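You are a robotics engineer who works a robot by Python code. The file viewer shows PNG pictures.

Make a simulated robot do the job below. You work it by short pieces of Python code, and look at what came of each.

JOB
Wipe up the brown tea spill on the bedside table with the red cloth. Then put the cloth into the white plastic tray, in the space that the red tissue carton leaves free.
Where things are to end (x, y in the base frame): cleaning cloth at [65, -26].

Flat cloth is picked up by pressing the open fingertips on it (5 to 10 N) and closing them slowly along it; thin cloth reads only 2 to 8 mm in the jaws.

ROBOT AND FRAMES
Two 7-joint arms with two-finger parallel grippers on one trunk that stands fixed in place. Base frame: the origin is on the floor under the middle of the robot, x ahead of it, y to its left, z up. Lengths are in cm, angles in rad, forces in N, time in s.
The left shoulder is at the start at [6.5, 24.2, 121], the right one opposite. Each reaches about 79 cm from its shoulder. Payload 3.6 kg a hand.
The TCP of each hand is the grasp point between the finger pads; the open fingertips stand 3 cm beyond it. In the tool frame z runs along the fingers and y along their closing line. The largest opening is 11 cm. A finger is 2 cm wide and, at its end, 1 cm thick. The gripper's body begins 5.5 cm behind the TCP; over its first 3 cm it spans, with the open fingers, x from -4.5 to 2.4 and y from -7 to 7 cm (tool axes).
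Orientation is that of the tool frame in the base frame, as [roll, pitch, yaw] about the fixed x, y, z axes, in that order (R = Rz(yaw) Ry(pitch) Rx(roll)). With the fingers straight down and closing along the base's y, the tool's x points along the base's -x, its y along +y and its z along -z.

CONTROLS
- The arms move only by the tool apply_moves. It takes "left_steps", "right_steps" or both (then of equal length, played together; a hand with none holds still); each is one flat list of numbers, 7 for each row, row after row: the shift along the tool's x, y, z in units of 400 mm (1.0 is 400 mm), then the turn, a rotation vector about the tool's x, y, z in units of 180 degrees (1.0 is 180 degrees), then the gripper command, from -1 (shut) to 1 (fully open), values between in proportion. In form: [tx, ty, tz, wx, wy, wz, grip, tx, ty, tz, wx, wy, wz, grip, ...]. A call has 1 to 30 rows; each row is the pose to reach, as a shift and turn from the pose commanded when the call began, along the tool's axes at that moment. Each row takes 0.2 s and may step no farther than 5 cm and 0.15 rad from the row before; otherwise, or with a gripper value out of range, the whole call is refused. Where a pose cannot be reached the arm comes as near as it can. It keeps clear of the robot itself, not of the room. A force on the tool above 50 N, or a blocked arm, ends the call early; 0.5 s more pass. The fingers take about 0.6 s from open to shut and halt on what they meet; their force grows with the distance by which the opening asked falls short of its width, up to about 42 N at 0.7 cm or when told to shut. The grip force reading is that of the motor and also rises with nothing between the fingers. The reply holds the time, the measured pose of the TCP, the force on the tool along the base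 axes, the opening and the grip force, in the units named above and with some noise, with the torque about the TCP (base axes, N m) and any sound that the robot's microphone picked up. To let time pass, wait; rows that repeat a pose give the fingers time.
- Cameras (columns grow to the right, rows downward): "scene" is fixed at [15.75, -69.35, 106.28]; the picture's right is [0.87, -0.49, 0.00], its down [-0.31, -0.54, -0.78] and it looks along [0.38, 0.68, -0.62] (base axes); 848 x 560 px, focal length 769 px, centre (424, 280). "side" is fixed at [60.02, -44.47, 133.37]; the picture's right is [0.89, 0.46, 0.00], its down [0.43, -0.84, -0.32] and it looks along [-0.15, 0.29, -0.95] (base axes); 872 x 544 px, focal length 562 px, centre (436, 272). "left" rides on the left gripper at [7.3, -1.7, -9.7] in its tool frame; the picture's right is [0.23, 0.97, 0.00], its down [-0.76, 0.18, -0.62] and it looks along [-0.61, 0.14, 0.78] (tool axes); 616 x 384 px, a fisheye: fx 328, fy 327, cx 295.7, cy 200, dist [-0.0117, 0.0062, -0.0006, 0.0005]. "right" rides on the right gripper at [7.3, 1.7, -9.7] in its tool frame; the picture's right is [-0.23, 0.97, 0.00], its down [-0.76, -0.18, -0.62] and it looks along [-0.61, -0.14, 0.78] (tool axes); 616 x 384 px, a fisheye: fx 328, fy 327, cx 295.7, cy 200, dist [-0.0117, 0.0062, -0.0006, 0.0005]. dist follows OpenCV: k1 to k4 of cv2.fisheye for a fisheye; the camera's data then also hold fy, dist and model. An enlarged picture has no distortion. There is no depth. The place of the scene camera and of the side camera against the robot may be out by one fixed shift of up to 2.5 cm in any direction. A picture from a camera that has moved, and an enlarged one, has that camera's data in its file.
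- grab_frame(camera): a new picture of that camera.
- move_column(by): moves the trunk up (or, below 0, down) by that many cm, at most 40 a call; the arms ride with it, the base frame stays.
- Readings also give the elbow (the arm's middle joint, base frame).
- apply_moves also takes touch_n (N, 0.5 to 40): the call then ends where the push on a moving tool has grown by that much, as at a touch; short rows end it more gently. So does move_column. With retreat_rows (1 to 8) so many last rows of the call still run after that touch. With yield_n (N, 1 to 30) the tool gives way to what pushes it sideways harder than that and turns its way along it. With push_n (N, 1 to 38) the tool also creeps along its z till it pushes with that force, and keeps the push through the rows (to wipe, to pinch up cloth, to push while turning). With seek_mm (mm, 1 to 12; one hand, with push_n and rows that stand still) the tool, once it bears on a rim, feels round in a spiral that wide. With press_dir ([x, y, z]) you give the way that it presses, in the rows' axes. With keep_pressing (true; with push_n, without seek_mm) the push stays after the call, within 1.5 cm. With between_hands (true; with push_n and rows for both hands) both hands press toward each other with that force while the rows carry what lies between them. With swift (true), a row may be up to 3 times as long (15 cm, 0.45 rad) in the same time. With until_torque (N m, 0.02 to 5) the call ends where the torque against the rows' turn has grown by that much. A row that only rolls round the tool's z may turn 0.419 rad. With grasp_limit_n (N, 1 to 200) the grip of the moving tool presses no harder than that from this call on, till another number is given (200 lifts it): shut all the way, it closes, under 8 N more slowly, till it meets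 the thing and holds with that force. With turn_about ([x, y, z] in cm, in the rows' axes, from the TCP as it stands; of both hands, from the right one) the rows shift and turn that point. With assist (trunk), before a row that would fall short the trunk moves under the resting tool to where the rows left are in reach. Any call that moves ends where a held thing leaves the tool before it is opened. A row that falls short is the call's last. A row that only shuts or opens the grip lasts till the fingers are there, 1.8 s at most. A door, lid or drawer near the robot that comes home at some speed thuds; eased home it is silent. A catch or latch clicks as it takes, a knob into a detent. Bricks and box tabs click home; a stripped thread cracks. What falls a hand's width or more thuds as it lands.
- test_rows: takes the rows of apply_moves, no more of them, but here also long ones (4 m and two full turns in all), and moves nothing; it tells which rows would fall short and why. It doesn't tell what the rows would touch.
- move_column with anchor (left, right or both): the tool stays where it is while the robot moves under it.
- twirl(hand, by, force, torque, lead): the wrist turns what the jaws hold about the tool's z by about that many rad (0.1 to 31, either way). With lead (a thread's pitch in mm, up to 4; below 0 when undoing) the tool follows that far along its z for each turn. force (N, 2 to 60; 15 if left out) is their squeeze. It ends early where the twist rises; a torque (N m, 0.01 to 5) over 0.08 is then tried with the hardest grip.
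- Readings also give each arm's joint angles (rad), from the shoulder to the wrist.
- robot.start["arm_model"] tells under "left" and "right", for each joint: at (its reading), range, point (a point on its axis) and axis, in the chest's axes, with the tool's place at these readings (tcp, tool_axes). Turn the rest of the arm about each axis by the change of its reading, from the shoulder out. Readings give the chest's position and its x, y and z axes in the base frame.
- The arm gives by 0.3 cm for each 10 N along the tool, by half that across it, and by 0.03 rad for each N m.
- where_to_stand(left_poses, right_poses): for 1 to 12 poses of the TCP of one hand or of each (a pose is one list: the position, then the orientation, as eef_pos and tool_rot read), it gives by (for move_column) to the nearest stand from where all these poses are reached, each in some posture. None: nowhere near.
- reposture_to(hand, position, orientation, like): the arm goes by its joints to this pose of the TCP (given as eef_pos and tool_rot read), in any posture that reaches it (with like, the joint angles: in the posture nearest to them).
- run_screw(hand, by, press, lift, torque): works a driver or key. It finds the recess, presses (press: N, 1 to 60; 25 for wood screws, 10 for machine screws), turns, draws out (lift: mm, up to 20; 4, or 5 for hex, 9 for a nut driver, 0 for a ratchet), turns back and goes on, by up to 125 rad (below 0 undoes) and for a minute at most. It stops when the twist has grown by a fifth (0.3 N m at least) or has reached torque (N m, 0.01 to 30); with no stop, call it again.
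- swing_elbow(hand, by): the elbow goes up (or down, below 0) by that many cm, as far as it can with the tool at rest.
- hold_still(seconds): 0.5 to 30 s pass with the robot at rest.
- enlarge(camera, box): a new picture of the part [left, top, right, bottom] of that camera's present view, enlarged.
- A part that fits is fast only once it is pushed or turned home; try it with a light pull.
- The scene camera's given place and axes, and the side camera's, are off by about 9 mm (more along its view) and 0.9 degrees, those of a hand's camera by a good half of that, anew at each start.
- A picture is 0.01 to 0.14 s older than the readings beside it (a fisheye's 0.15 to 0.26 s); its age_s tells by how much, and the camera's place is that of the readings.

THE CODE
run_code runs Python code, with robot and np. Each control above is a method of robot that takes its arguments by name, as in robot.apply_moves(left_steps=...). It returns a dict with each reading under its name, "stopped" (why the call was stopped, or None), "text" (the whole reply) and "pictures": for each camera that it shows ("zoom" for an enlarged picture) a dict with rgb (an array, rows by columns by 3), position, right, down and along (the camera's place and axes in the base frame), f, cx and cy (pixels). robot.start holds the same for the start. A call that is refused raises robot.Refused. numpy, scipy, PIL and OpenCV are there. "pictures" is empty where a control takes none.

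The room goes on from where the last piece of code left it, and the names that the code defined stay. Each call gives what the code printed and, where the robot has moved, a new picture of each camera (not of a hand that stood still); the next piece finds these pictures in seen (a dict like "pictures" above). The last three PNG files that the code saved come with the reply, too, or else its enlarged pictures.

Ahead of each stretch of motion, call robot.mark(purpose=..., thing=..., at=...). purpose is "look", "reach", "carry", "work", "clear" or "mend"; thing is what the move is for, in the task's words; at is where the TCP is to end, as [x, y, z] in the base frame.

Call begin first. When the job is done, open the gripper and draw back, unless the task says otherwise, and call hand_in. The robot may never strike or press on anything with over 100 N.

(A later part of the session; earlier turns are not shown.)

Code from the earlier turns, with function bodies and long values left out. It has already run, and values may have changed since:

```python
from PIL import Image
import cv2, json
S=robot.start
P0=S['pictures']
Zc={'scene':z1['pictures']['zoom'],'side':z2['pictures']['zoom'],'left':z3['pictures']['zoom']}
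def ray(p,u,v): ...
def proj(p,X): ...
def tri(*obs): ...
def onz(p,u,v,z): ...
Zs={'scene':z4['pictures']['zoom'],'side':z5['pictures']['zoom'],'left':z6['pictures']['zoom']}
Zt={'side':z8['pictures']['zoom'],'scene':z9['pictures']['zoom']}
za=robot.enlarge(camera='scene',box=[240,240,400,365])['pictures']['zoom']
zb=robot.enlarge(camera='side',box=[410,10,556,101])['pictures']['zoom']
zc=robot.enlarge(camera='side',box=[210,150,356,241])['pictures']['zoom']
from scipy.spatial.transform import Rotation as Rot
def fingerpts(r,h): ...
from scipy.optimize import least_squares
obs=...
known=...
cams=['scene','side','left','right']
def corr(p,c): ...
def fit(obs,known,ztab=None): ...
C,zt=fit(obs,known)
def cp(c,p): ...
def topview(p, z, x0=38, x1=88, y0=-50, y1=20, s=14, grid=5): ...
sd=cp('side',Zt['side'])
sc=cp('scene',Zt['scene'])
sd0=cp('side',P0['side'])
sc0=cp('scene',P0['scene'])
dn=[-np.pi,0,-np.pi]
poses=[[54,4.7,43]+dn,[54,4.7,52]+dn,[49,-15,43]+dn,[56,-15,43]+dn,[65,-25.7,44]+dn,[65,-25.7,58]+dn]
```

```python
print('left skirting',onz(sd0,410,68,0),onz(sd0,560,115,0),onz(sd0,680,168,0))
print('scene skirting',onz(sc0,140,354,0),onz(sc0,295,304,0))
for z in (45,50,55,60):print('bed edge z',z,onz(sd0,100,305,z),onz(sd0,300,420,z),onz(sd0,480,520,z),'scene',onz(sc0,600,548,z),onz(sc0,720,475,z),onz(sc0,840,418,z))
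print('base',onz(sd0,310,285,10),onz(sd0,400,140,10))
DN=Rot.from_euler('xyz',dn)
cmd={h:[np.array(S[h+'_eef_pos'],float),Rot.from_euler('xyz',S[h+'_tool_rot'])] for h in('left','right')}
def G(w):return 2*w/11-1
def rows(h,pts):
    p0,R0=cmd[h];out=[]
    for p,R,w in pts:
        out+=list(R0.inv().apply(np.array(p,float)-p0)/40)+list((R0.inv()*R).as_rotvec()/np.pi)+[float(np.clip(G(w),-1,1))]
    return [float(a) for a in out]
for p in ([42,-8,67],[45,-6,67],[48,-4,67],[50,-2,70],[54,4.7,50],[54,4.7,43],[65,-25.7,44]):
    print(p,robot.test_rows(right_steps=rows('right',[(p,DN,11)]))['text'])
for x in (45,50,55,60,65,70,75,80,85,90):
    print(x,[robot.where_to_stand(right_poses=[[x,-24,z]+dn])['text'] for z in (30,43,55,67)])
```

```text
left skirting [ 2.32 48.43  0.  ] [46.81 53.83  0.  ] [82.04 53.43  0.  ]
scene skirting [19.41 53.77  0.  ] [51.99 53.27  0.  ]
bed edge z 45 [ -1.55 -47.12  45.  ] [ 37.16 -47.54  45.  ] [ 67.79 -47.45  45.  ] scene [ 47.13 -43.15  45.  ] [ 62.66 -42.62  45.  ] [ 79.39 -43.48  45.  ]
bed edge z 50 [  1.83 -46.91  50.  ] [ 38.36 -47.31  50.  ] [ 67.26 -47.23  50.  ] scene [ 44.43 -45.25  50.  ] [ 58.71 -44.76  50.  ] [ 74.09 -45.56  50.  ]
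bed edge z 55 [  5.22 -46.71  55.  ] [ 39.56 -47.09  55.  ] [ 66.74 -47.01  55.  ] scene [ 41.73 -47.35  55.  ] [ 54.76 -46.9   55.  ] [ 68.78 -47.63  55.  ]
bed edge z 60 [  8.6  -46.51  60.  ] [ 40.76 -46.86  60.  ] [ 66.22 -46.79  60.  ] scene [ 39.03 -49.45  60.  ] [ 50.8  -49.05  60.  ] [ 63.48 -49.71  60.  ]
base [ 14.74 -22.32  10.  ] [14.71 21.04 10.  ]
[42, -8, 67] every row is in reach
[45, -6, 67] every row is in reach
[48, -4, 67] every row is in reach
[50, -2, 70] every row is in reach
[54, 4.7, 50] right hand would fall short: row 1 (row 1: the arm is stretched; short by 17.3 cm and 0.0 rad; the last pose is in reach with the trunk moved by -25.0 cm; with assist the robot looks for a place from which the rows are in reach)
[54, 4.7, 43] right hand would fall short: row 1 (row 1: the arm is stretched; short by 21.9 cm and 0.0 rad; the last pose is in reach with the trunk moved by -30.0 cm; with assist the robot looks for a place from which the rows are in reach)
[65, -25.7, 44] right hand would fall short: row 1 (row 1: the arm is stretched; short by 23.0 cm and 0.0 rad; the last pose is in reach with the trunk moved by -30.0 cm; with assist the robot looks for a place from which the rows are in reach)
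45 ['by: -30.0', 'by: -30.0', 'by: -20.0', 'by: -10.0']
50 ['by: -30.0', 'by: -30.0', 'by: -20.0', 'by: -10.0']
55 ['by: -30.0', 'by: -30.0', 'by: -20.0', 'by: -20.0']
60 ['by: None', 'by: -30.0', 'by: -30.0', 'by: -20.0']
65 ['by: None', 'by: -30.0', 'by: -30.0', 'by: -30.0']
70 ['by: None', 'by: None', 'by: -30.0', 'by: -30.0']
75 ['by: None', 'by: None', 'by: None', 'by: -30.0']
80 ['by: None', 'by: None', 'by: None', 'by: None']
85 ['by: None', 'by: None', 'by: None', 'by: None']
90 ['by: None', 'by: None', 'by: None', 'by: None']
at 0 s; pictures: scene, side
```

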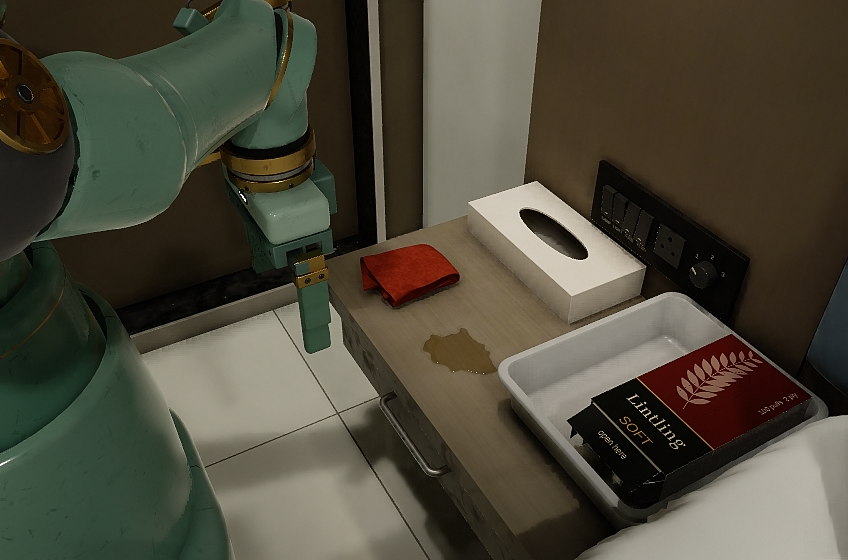

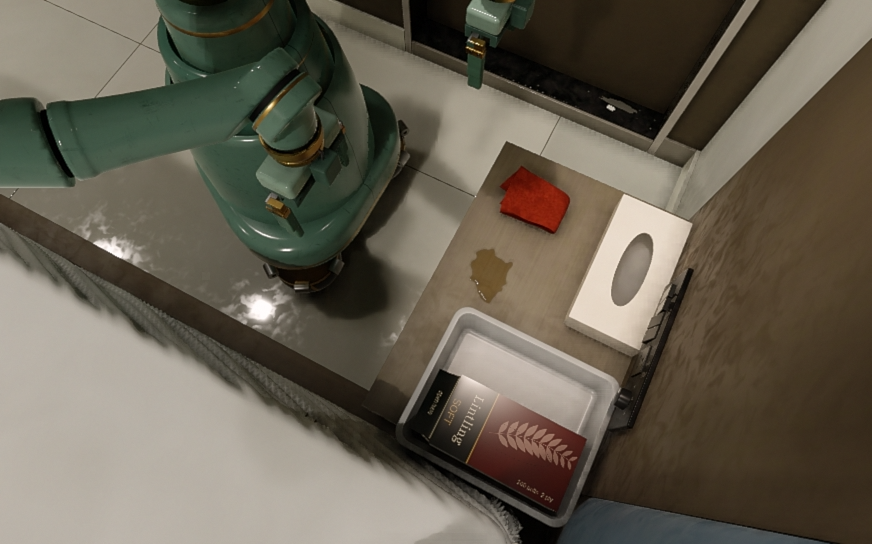

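```python
from scipy.interpolate import splprep,splev
grip={'left':11.,'right':11.}
def curve(W,r=4.):
    # polyline with rounded corners, densely sampled
    W=[np.array(w,float) for w in W];pts=[W[0]]
    for i in range(1,len(W)-1):
        a,b,c=W[i-1:i+2];la=np.linalg.norm(b-a);lc=np.linalg.norm(c-b)
        A=b+(a-b)/la*min(r,la/2);B=b+(c-b)/lc*min(r,lc/2)
        pts+=[(1-t)**2*A+2*t*(1-t)*b+t*t*B for t in np.linspace(0,1,15)]
    pts.append(W[-1]);pts=np.array(pts)
    s=np.r_[0,np.cumsum(np.linalg.norm(np.diff(pts,axis=0),axis=1))]
    return pts,s
def path(h,W,step=3.5,R=None,w=None,n=None,r=4.):
    p0,R0=cmd[h];pts,s=curve([p0]+list(W),r)
    if n is None:n=max(2,int(np.ceil(s[-1]/step+1.6)))
    v=np.minimum(1,np.minimum(np.arange(1,n+1),np.arange(n,0,-1))/2.5);u=np.cumsum(v)/v.sum()
    R=R0 if R is None else R;w=grip[h] if w is None else w;rv=(R0.inv()*R).as_rotvec()
    return [(np.array([np.interp(t*s[-1],s,pts[:,k]) for k in range(3)]),R0*Rot.from_rotvec(rv*t),grip[h]+(w-grip[h])*t) for t in u]
def sync(r,h):
    cmd[h][0]=np.array(r[h+'_eef_pos'],float)
def show(r,hs=('right',)):
    print('t',r['clock'],'stopped',r['stopped'])
    for h in hs:print(h,*[(k,r[h+'_'+k]) for k in('eef_pos','tool_rot','contact_force','torque','width','finger_force','elbow')])
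def go(right=None,left=None,**kw):
    a={}
    if right:a['right_steps']=rows('right',right)
    if left:a['left_steps']=rows('left',left)
    r=robot.apply_moves(**a,**kw)
    for h,p in(('right',right),('left',left)):
        if p:
            cmd[h]=[np.array(p[-1][0],float),p[-1][1]];grip[h]=p[-1][2]
            if r['stopped']:sync(r,h)
    return r
pr=path('right',[[49,-3,67]],R=DN,w=6.2);pl=path('left',[[38,27,68]],n=len(pr))
t=robot.test_rows(right_steps=rows('right',pr),left_steps=rows('left',pl))['text'];print(t)
if t.startswith('every'):
    robot.mark(purpose='reach',thing='red cloth',at=[49,-3,67])
    r=go(pr,pl);show(r,('left','right'));print(r['chest position'],r['trunk travel left (down, up)'])
    if not r['stopped']:
        r=robot.move_column(by=max(-30,r['trunk travel left (down, up)'][0]+1),anchor='right');print(r['text'])
```

```text
every row is in reach
t 2.8 stopped None
left ('eef_pos', [37.97, 27.1, 68.07]) ('tool_rot', [-3.14, -0.002, -3.141]) ('contact_force', [-0.7, -0.3, -0.3]) ('torque', [0.02, 0.02, 0.0]) ('width', 10.99) ('finger_force', 0.0) ('elbow', [9.1, 28.48, 89.93])
right ('eef_pos', [49.06, -2.93, 66.95]) ('tool_rot', [3.139, 0.002, -3.138]) ('contact_force', [0.5, 0.7, 0.6]) ('torque', [-0.02, -0.01, -0.01]) ('width', 6.1) ('finger_force', 0.1) ('elbow', [27.34, -17.59, 98.52])
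[4.63, -0.01, 121.19] [-32.5, 43.8]
clock: 7.8
left_eef_pos: [38.0, 27.14, 38.18]
left_tool_rot: [3.141, -0.004, -3.141]
left_contact_force: [-0.6, -0.1, -0.7]
left_torque: [-0.01, 0.02, -0.01]
left_width: 10.99
left_finger_force: 0.0
left_joint angles: [0.091, 0.082, 0.033, 1.958, 0.691, -1.883, 0.604]
left_elbow: [9.35, 26.95, 60.74]
right_eef_pos: [49.06, -2.88, 66.94]
right_tool_rot: [3.139, 0.003, -3.138]
right_contact_force: [-0.7, 0.0, -0.2]
right_torque: [0.01, 0.0, -0.03]
right_width: 6.1
right_finger_force: 0.1
right_joint angles: [1.508, 0.255, -1.145, 2.021, 2.29, -2.69, 2.688]
right_elbow: [45.72, -29.51, 74.86]
trunk travel left (down, up): [-2.5, 73.8]
chest position: [17.37, 0.07, 91.25]
chest axes: [[0.8766, 0.0, -0.4813], [0.0, 1.0, -0.0001], [0.4813, 0.0, 0.8766]]
at 8 s; pictures: scene, right, left, side
```

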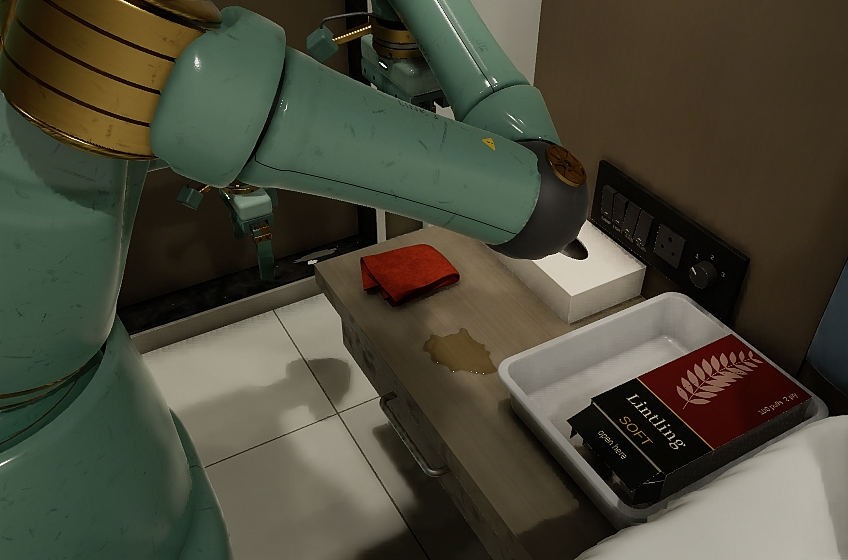

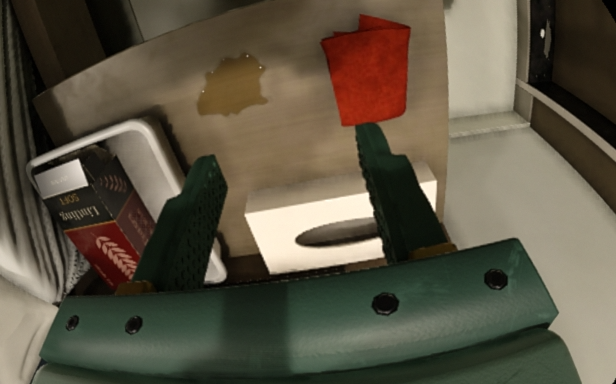

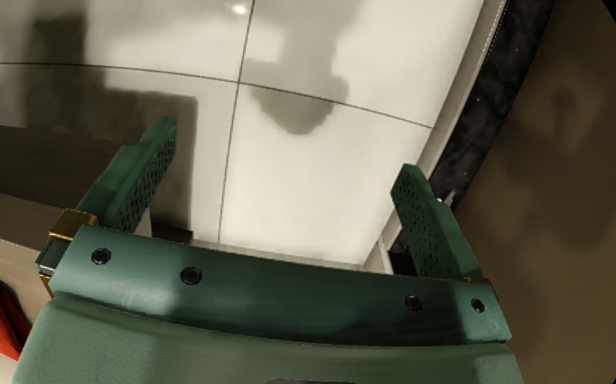

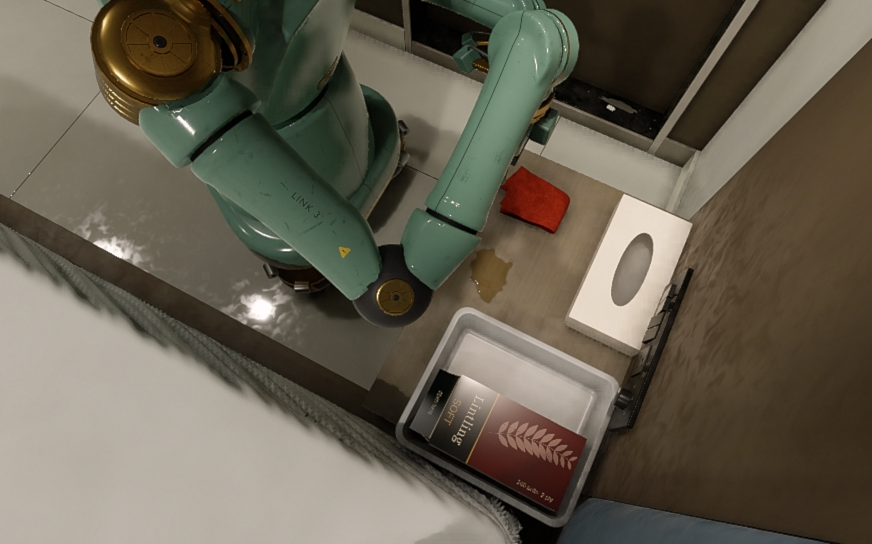

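```python
sync(r,'left')
zr=robot.enlarge(camera='right',box=[305,5,430,130])['pictures']['zoom']
a=topview(cp('right',zr),zt+1.8,42,66,-6,16,20,2);b=topview(zr,zt+1.8,42,66,-6,16,20,2)
Image.fromarray(np.hstack([a,b])).save('top2.png')
Image.fromarray(zr['rgb']).save('zr.png')
Image.fromarray(topview(cp('right',seen['right']),zt,42,64,-24,0,30,2)).save('top3.png')
print(robot.test_rows(right_steps=rows('right',[(p,DN,6.2) for p in ([54,4.4,48],[54,4.4,42.5],[52,-15,47],[52,-15,42.5],[52,-3,42.5],[58,-12,58],[65,-25.7,58],[65,-25.7,43.5])]))['text'])
```

```text
every row is in reach
at 8 s; pictures: scene, side, top2.png, zr.png, top3.png
```

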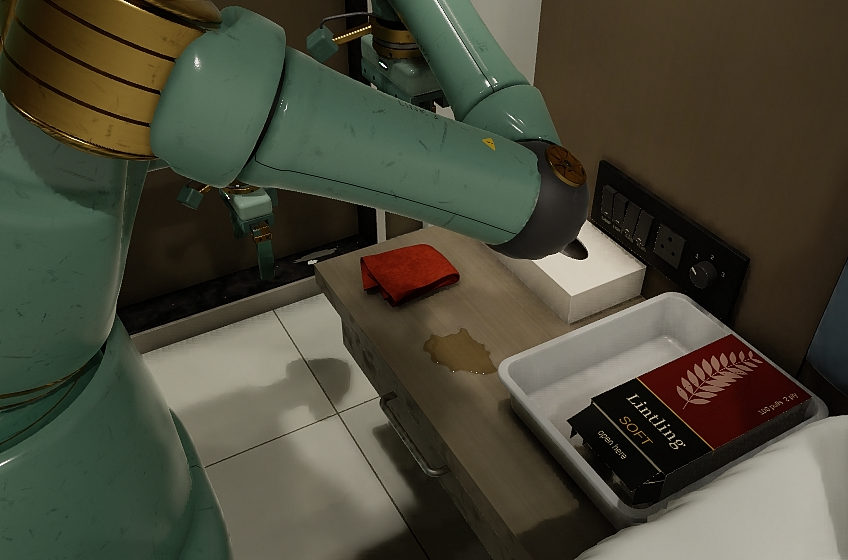

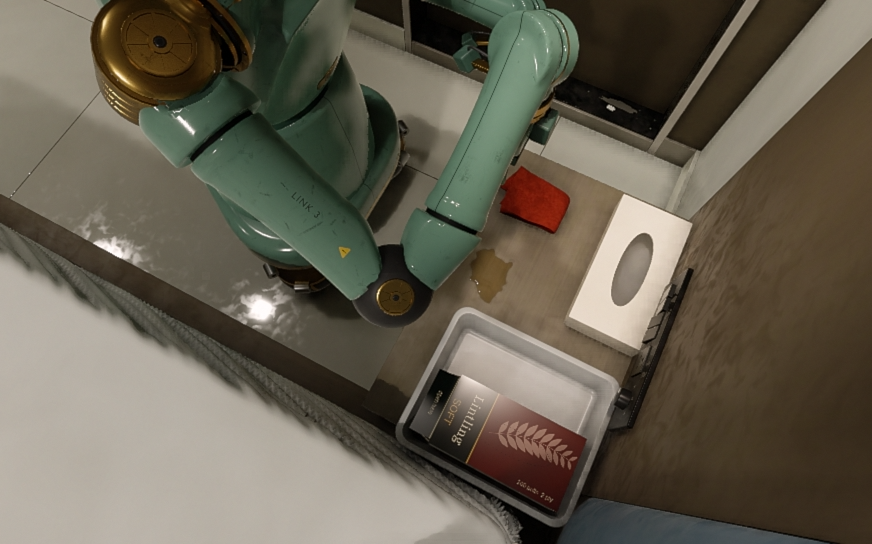

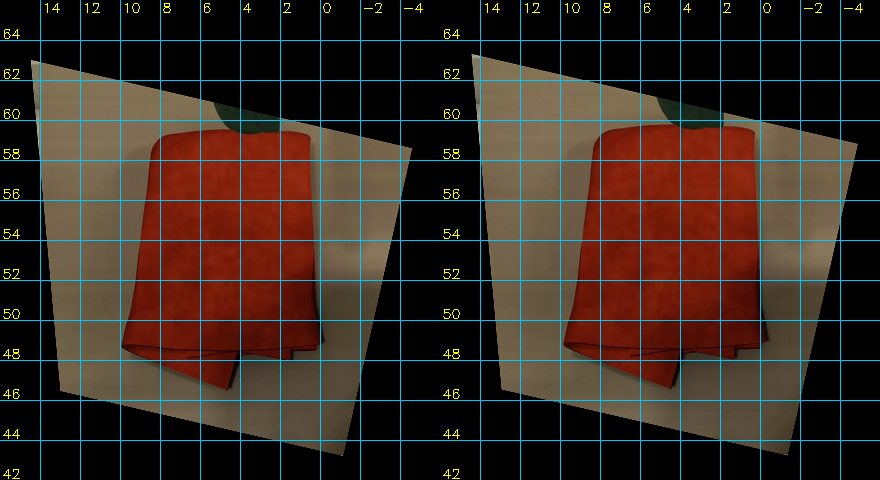

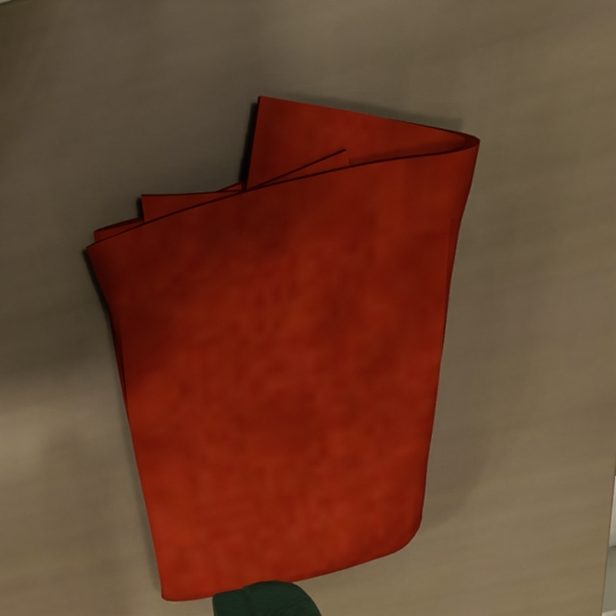

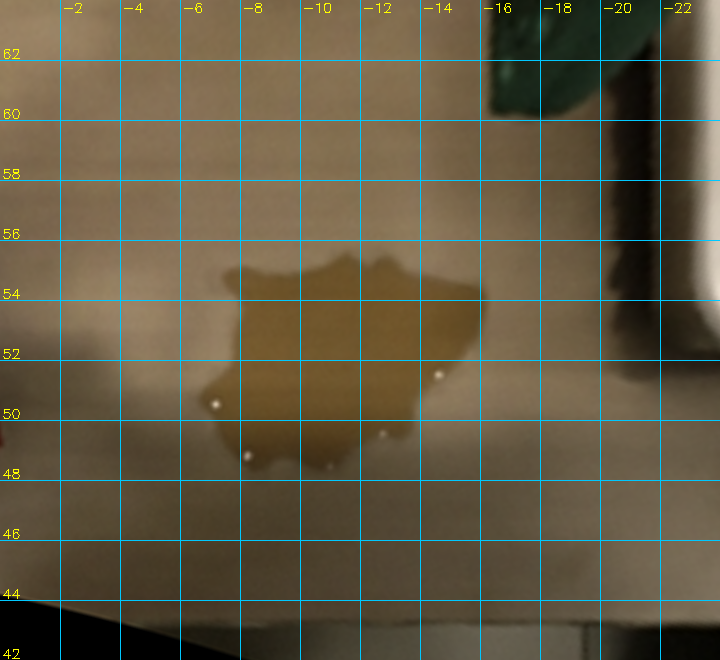

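```python
robot.mark(purpose='reach',thing='red cloth',at=[53.8,4.4,43.4])
r=go(path('right',[[53.8,4.4,52],[53.8,4.4,46]],w=5.7,r=5));show(r)
if not r['stopped']:
    r=go(path('right',[[53.8,4.4,42.3]],step=.35),touch_n=4);show(r)
robot.enlarge(camera='scene',box=[330,205,500,317]);
```

```text
t 9.9 stopped None
right ('eef_pos', [53.95, 4.45, 45.93]) ('tool_rot', [-3.141, -0.002, -3.138]) ('contact_force', [0.6, 0.4, 0.0]) ('torque', [0.02, -0.01, 0.0]) ('width', 5.78) ('finger_force', 0.1) ('elbow', [40.01, -20.88, 66.93])
t 12.2 stopped stopped in row 9 (right hand): the force on the tool changed by as much as was asked; the commanded pose now lies on the row's line, as far along as the tool got
right ('eef_pos', [53.91, 4.6, 44.21]) ('tool_rot', [3.14, -0.002, -3.138]) ('contact_force', [0.2, -1.2, 2.4]) ('torque', [0.0, 0.03, -0.01]) ('width', 5.68) ('finger_force', 0.0) ('elbow', [39.54, -20.73, 66.77])
at 12 s; pictures: scene, right, side, 083_zoom.png
```

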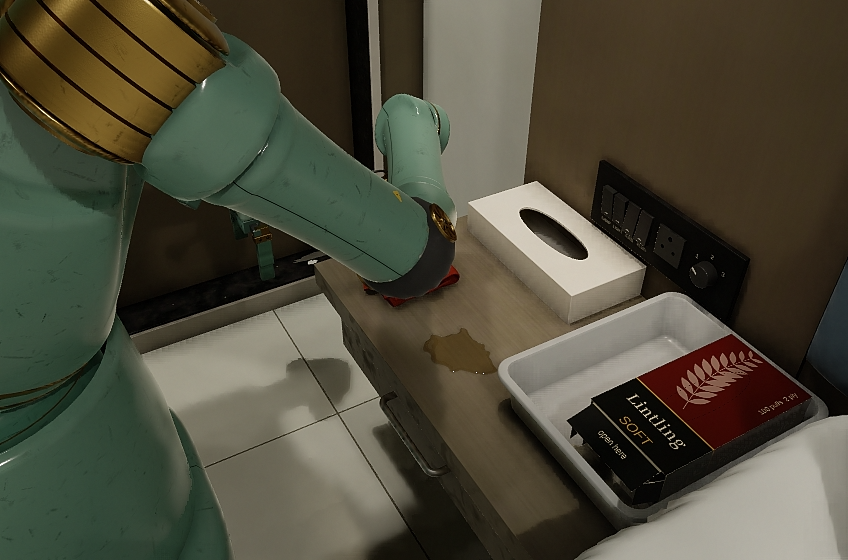

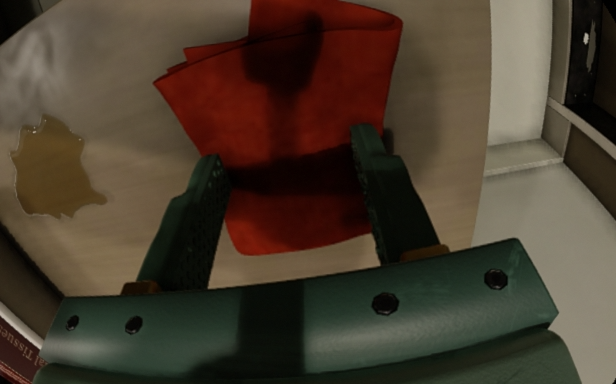

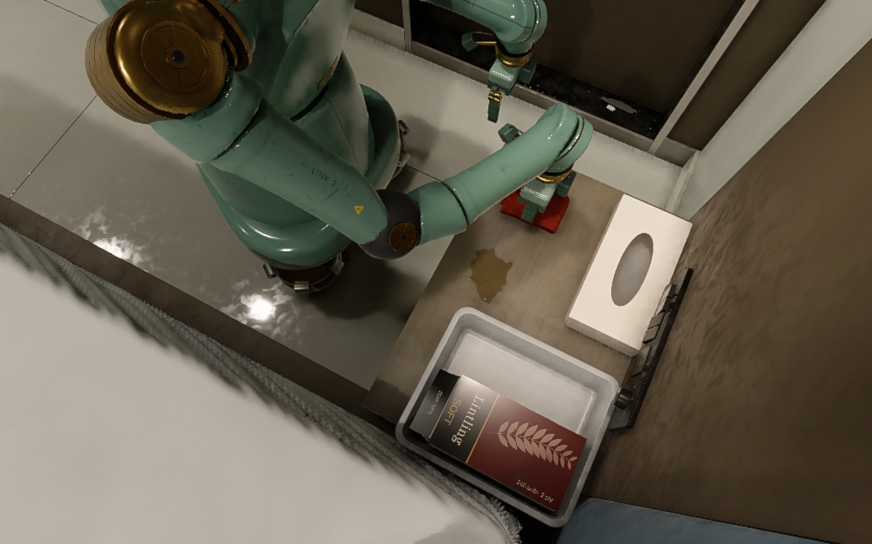

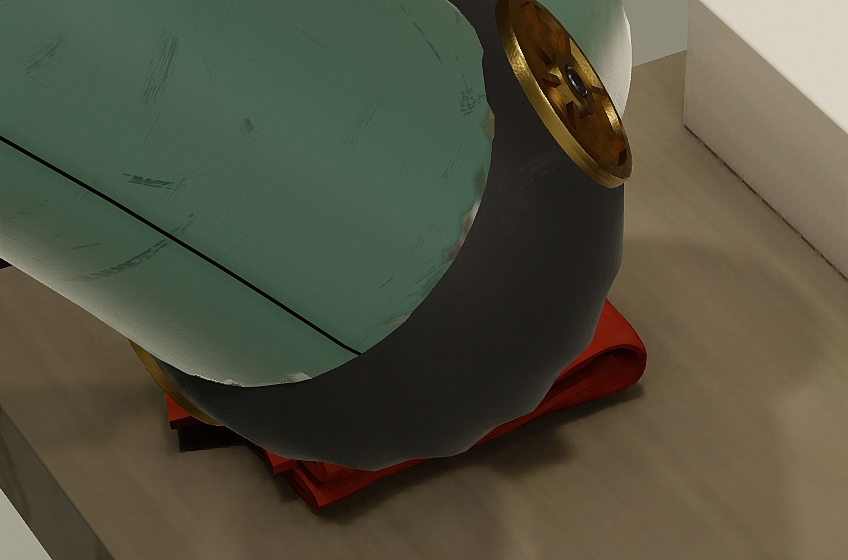

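```python
robot.enlarge(camera='side',box=[480,170,600,245]);
robot.enlarge(camera='right',box=[140,0,430,270]);
```

```text
at 12 s; pictures: 085_zoom.png, 086_zoom.png
```

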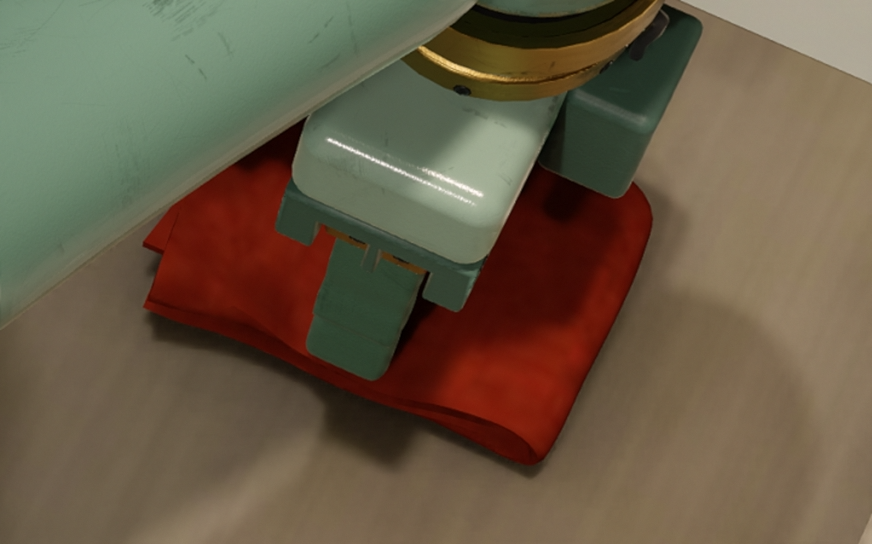

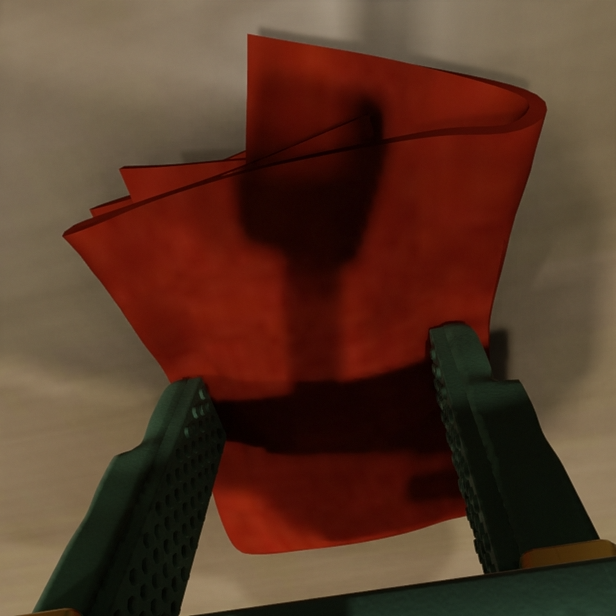

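```python
cmd['right'][0]=np.array([53.8,4.4,44.2])
robot.mark(purpose='reach',thing='red cloth',at=[53.8,4.4,43.8])
p=cmd['right'][0].copy()
ws=[5.7]*4+list(np.linspace(5.3,0,13))+[0]
r=go([(p,DN,w) for w in ws],push_n=9);print(r['text'])
robot.enlarge(camera='side',box=[480,170,600,245]);
robot.enlarge(camera='right',box=[140,0,430,270]);
robot.enlarge(camera='scene',box=[330,205,500,317]);
```

```text
clock: 16.1
left_eef_pos: [37.99, 27.13, 38.02]
left_tool_rot: [3.141, -0.006, -3.141]
left_contact_force: [0.2, 0.2, -0.3]
left_mean force: [0.08, 0.12, 0.06]
left_torque: [0.05, 0.06, -0.01]
left_width: 10.99
left_finger_force: 0.1
left_joint angles: [0.093, 0.082, 0.033, 1.957, 0.691, -1.885, 0.604]
left_elbow: [9.57, 26.52, 60.76]
right_eef_pos: [53.91, 4.67, 44.1]
right_tool_rot: [3.138, 0.0, -3.138]
right_contact_force: [0.6, 1.0, 9.5]
right_mean force: [0.03, 0.02, 8.41]
right_torque: [-0.03, 0.0, -0.06]
right_width: 1.82
right_finger_force: 41.0
right_joint angles: [1.18, -0.035, -1.216, 1.218, 1.206, -1.85, 1.686]
right_elbow: [39.39, -20.31, 66.73]
right joints allow a turn about the tool's z of: [1.571, -4.712]
trunk travel left (down, up): [-2.5, 73.8]
chest position: [17.35, 0.08, 91.23]
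chest axes: [[0.8766, 0.0, -0.4813], [0.0, 1.0, -0.0001], [0.4813, 0.0001, 0.8766]]
at 16 s; pictures: scene, right, side, 088_zoom.png, 089_zoom.png, 090_zoom.png
```

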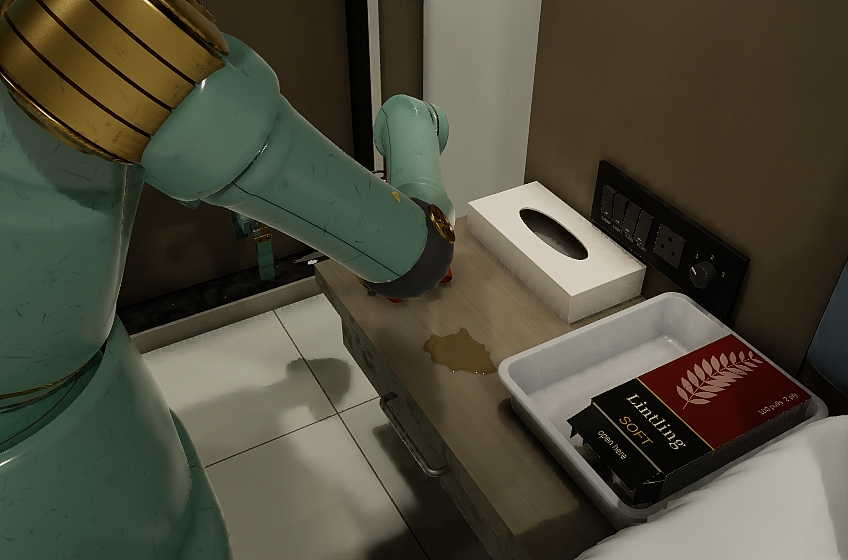

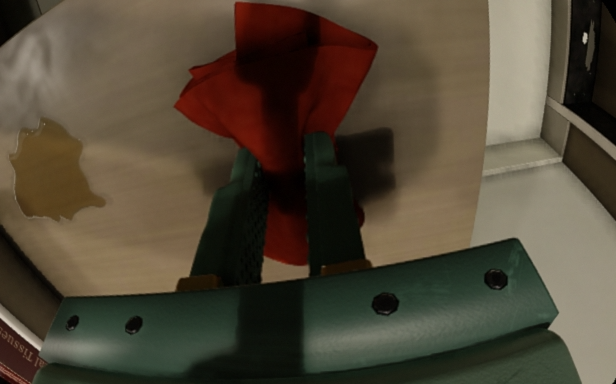

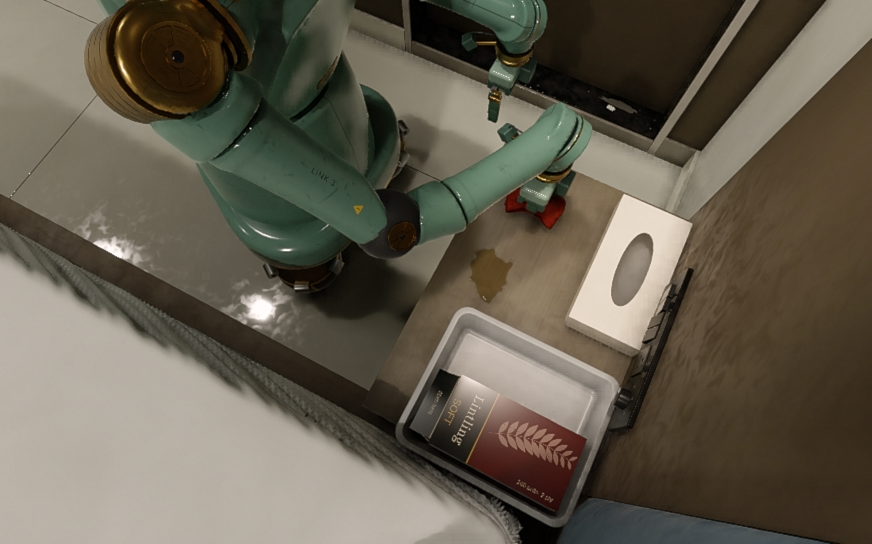

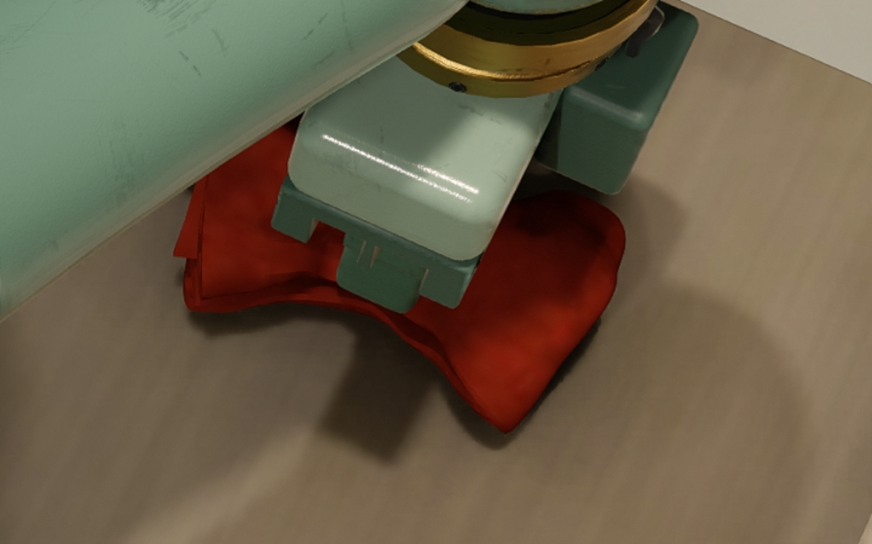

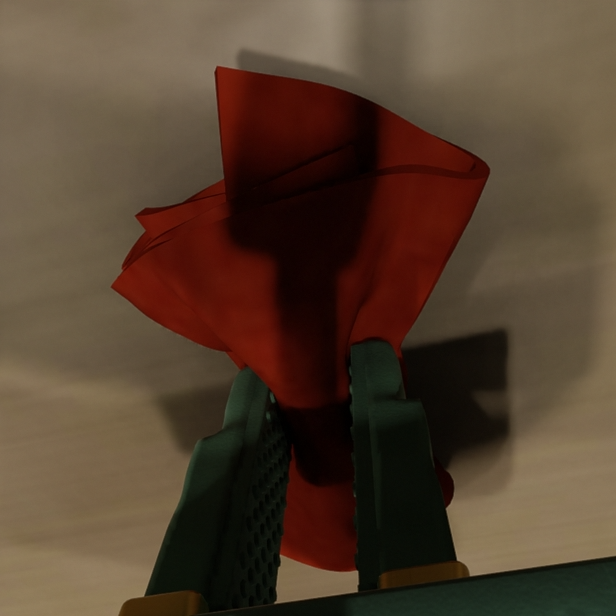

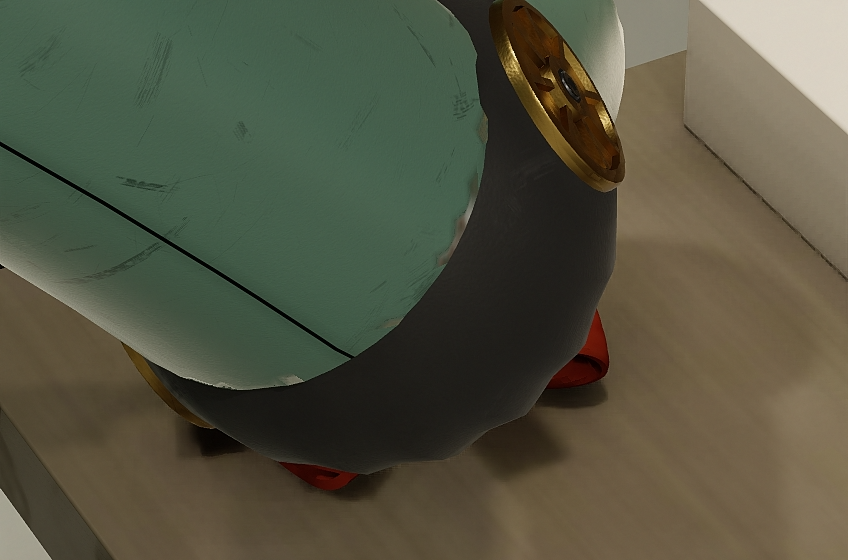

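```python
cmd['right'][0]=np.array([53.8,4.5,44.0])
robot.mark(purpose='work',thing='brown tea spill',at=[53.8,-11,44])
r=go(path('right',[[53.8,-11,44.0]],step=1.0),push_n=7);show(r);print(r['text'].splitlines()[0])
robot.enlarge(camera='side',box=[430,220,580,314]);
robot.enlarge(camera='scene',box=[380,280,550,392]);
```

```text
t 20.2 stopped None
right ('eef_pos', [53.83, -10.7, 44.2]) ('tool_rot', [3.134, -0.002, -3.137]) ('contact_force', [0.1, 3.1, 7.4]) ('torque', [0.05, -0.04, -0.01]) ('width', 1.82) ('finger_force', 39.7) ('elbow', [36.77, -34.08, 66.13])
clock: 20.2
at 20 s; pictures: scene, right, side, 093_zoom.png, 094_zoom.png
```

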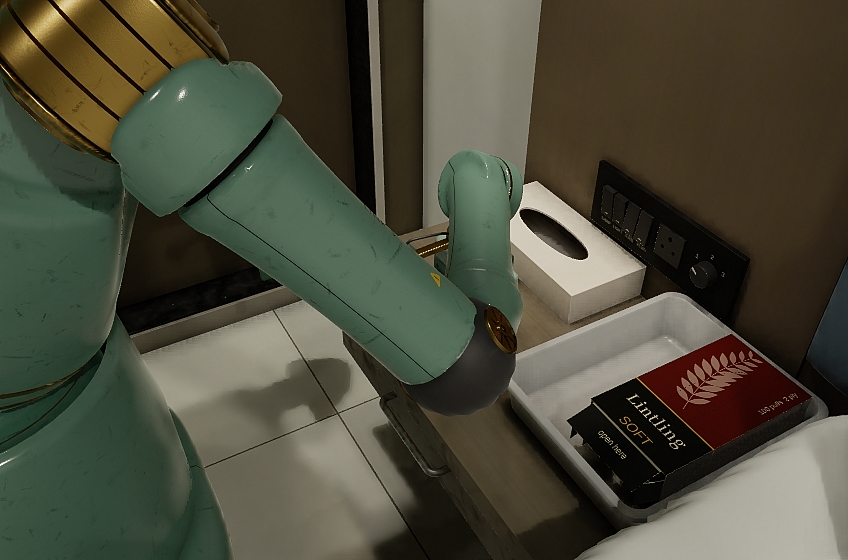

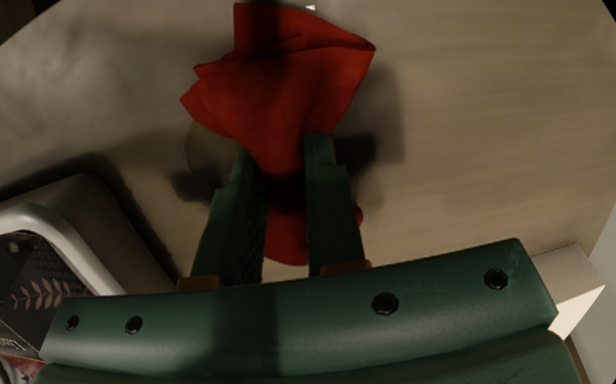

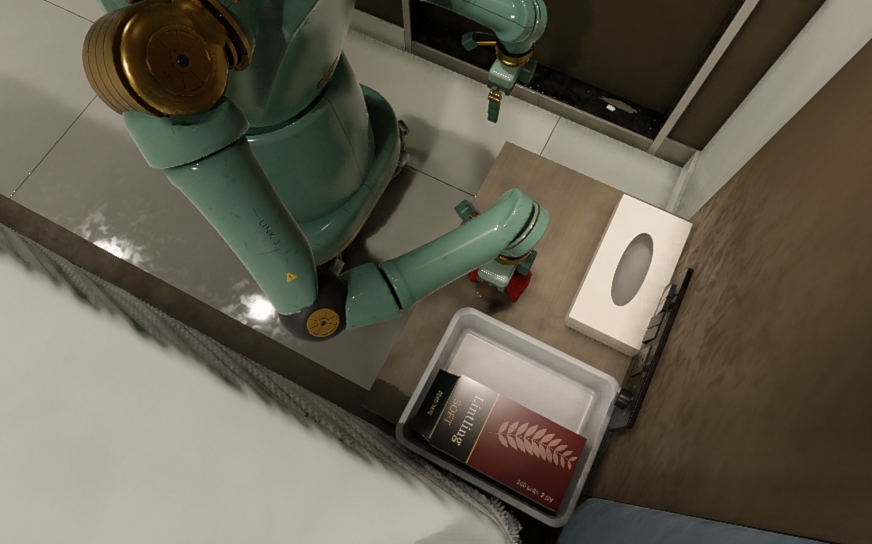

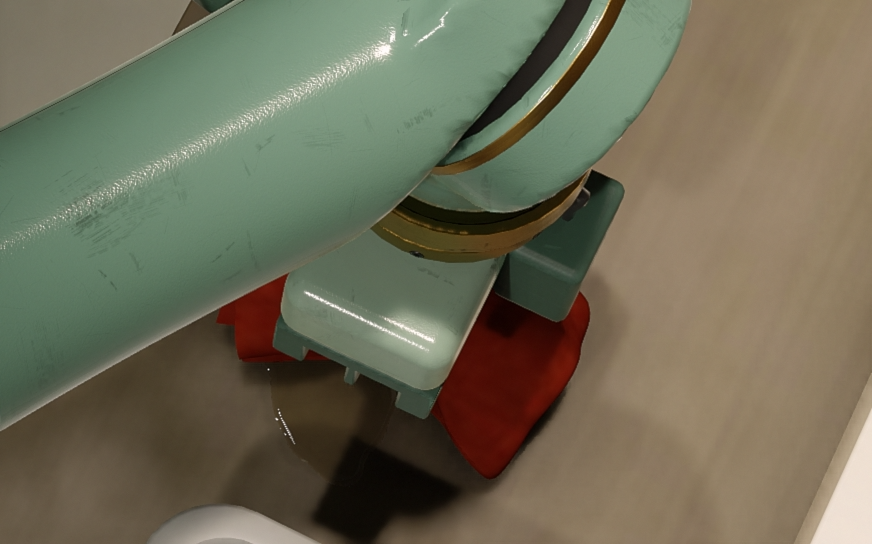

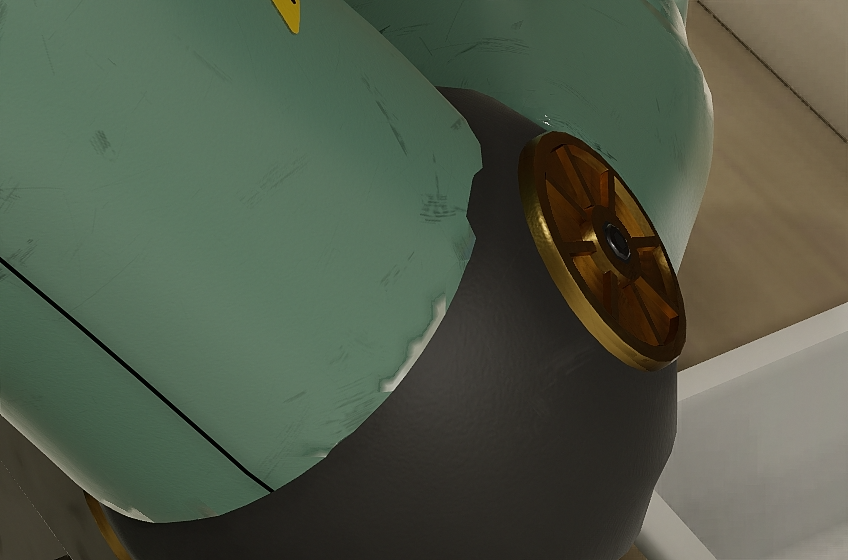

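```python
z=44.0
robot.mark(purpose='work',thing='brown tea spill',at=[55.2,-1.5,44])
pp=path('right',[[53.9,-15.7,z],[49.0,-15.0,z],[49.0,-5.8,z],[51.8,-5.8,z],[51.8,-15.6,z],[55.2,-15.6,z],[55.2,-1.5,z]],step=1.1,r=1.3)
print(len(pp))
k=int(np.argmin([np.linalg.norm(q[0]-[50.4,-5.8,z]) for q in pp]))+1
r=go(pp[:k],push_n=7);show(r)
if not r['stopped'] and r['right_width']>1.2 and r['right_elbow'][2]>63:
    r=go(pp[k:],push_n=7);show(r)
robot.enlarge(camera='side',box=[420,230,566,321]);
robot.enlarge(camera='right',box=[20,20,280,260]);
robot.enlarge(camera='scene',box=[400,305,520,385]);
```

```text
44
t 24.3 stopped None
right ('eef_pos', [50.21, -5.77, 44.22]) ('tool_rot', [-3.14, -0.006, -3.14]) ('contact_force', [-3.7, -1.6, 8.0]) ('torque', [-0.13, 0.08, -0.03]) ('width', 1.79) ('finger_force', 39.2) ('elbow', [35.92, -30.93, 64.79])
t 29.9 stopped None
right ('eef_pos', [55.19, -1.59, 44.15]) ('tool_rot', [-3.137, 0.0, -3.14]) ('contact_force', [0.0, -3.7, 8.2]) ('torque', [-0.16, 0.01, 0.0]) ('width', 1.79) ('finger_force', 38.8) ('elbow', [38.67, -25.04, 65.93])
at 30 s; pictures: scene, right, side, 098_zoom.png, 099_zoom.png, 100_zoom.png
```

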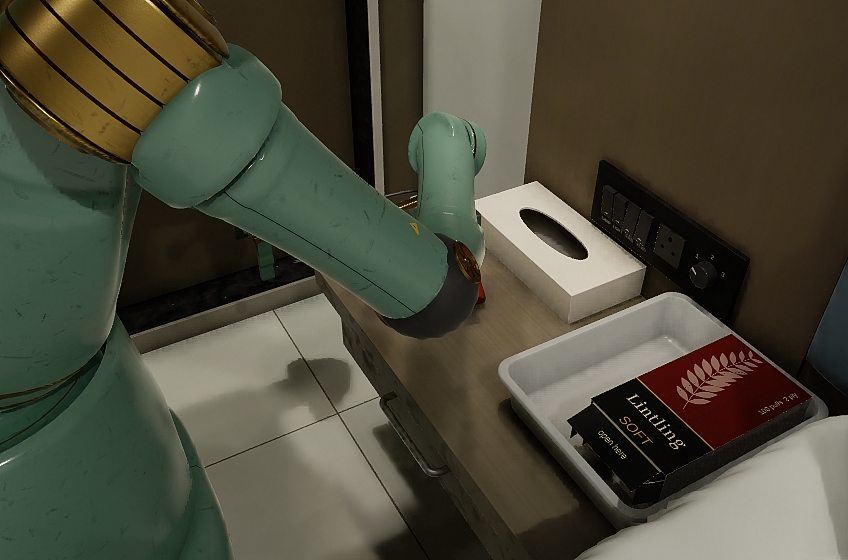

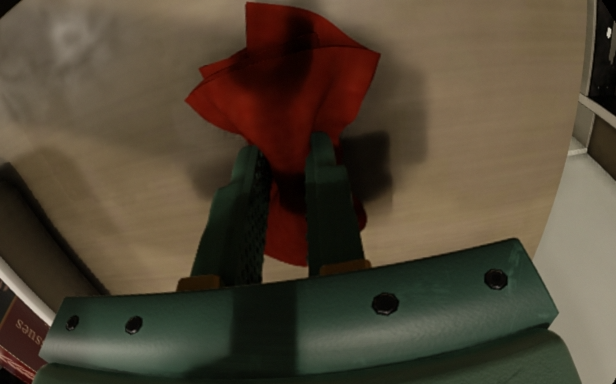

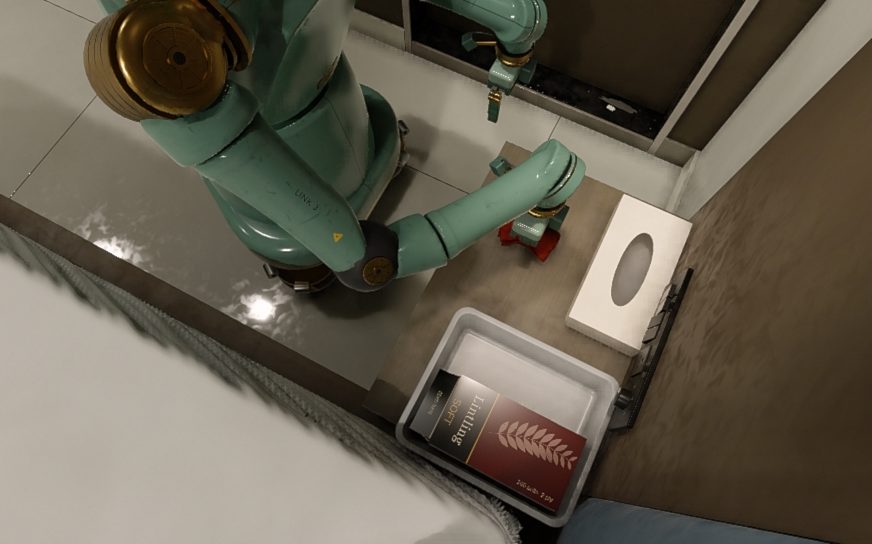

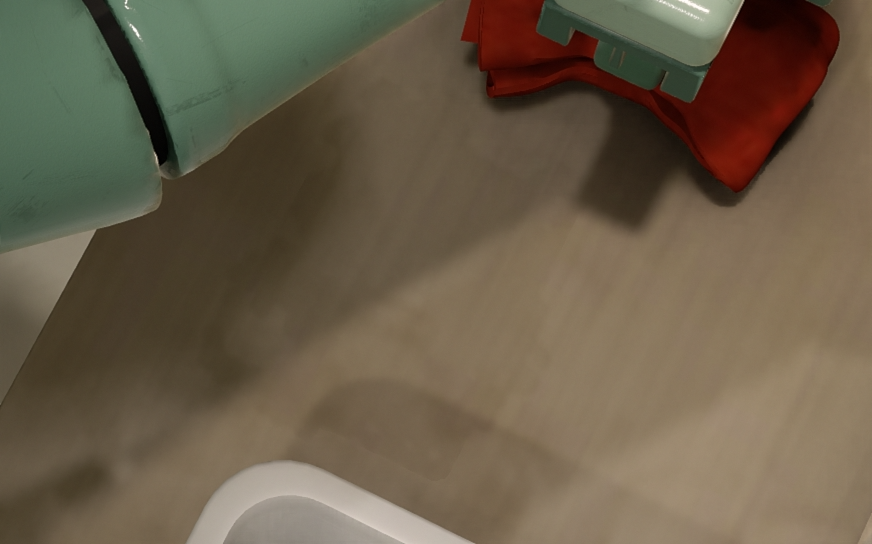

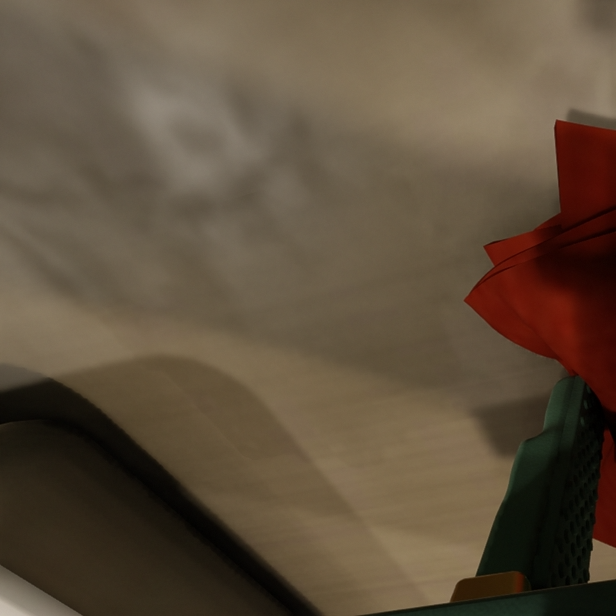

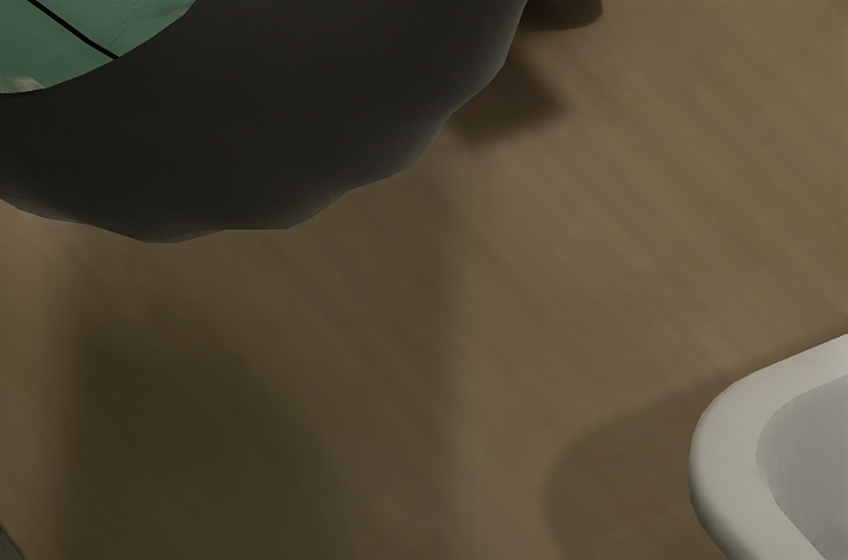

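```python
def avg(cam,box,n=3):
    ps=[robot.enlarge(camera=cam,box=box)['pictures']['zoom'] for _ in range(n)]
    q=dict(ps[0]);q['rgb']=np.mean([p['rgb'] for p in ps],0).astype('u1');return q
def enh(im,k=8):
    f=im.astype('f4');a=cv2.GaussianBlur(f,(0,0),2);b=cv2.GaussianBlur(f,(0,0),30)
    return np.clip(128+k*100*(a/(b+1)-1),0,255).astype('u1')
q=avg('side',[420,230,566,321],2)
A=topview(cp('side',q),zt,42,64,-24,0,22,0);B=topview(cp('side',Zs['side']),zt,42,64,-24,0,22,0)
Image.fromarray(np.hstack([enh(A),enh(B)])).save('e1.png')
def chroma(im):
    f=cv2.GaussianBlur(im.astype('f4'),(0,0),2)+1;return np.clip((f[...,2]/f[...,0]-.45)*700,0,255).astype('u1')
Image.fromarray(np.hstack([chroma(A),chroma(B)])).save('e2.png')
q2=avg('side',[470,190,590,265],1)
Image.fromarray(topview(cp('side',q2),zt+1.5,44,66,-12,10,28,2)).save('e3.png')
rc=cp('right',seen['right'])
for uv in ((186,100),(380,55),(247,2),(366,220)):print(uv,onz(rc,*uv,41.2),onz(rc,*uv,42.5))
```

```text
(186, 100) [51.44 -5.16 41.2 ] [51.08 -4.59 42.5 ]
(380, 55) [51.38  2.76 41.2 ] [51.03  2.5  42.5 ]
(247, 2) [48.34 -1.61 41.2 ] [48.31 -1.41 42.5 ]
(366, 220) [59.63  1.26 41.2 ] [58.4   1.16 42.5 ]
at 30 s; pictures: e1.png, e2.png, e3.png
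```

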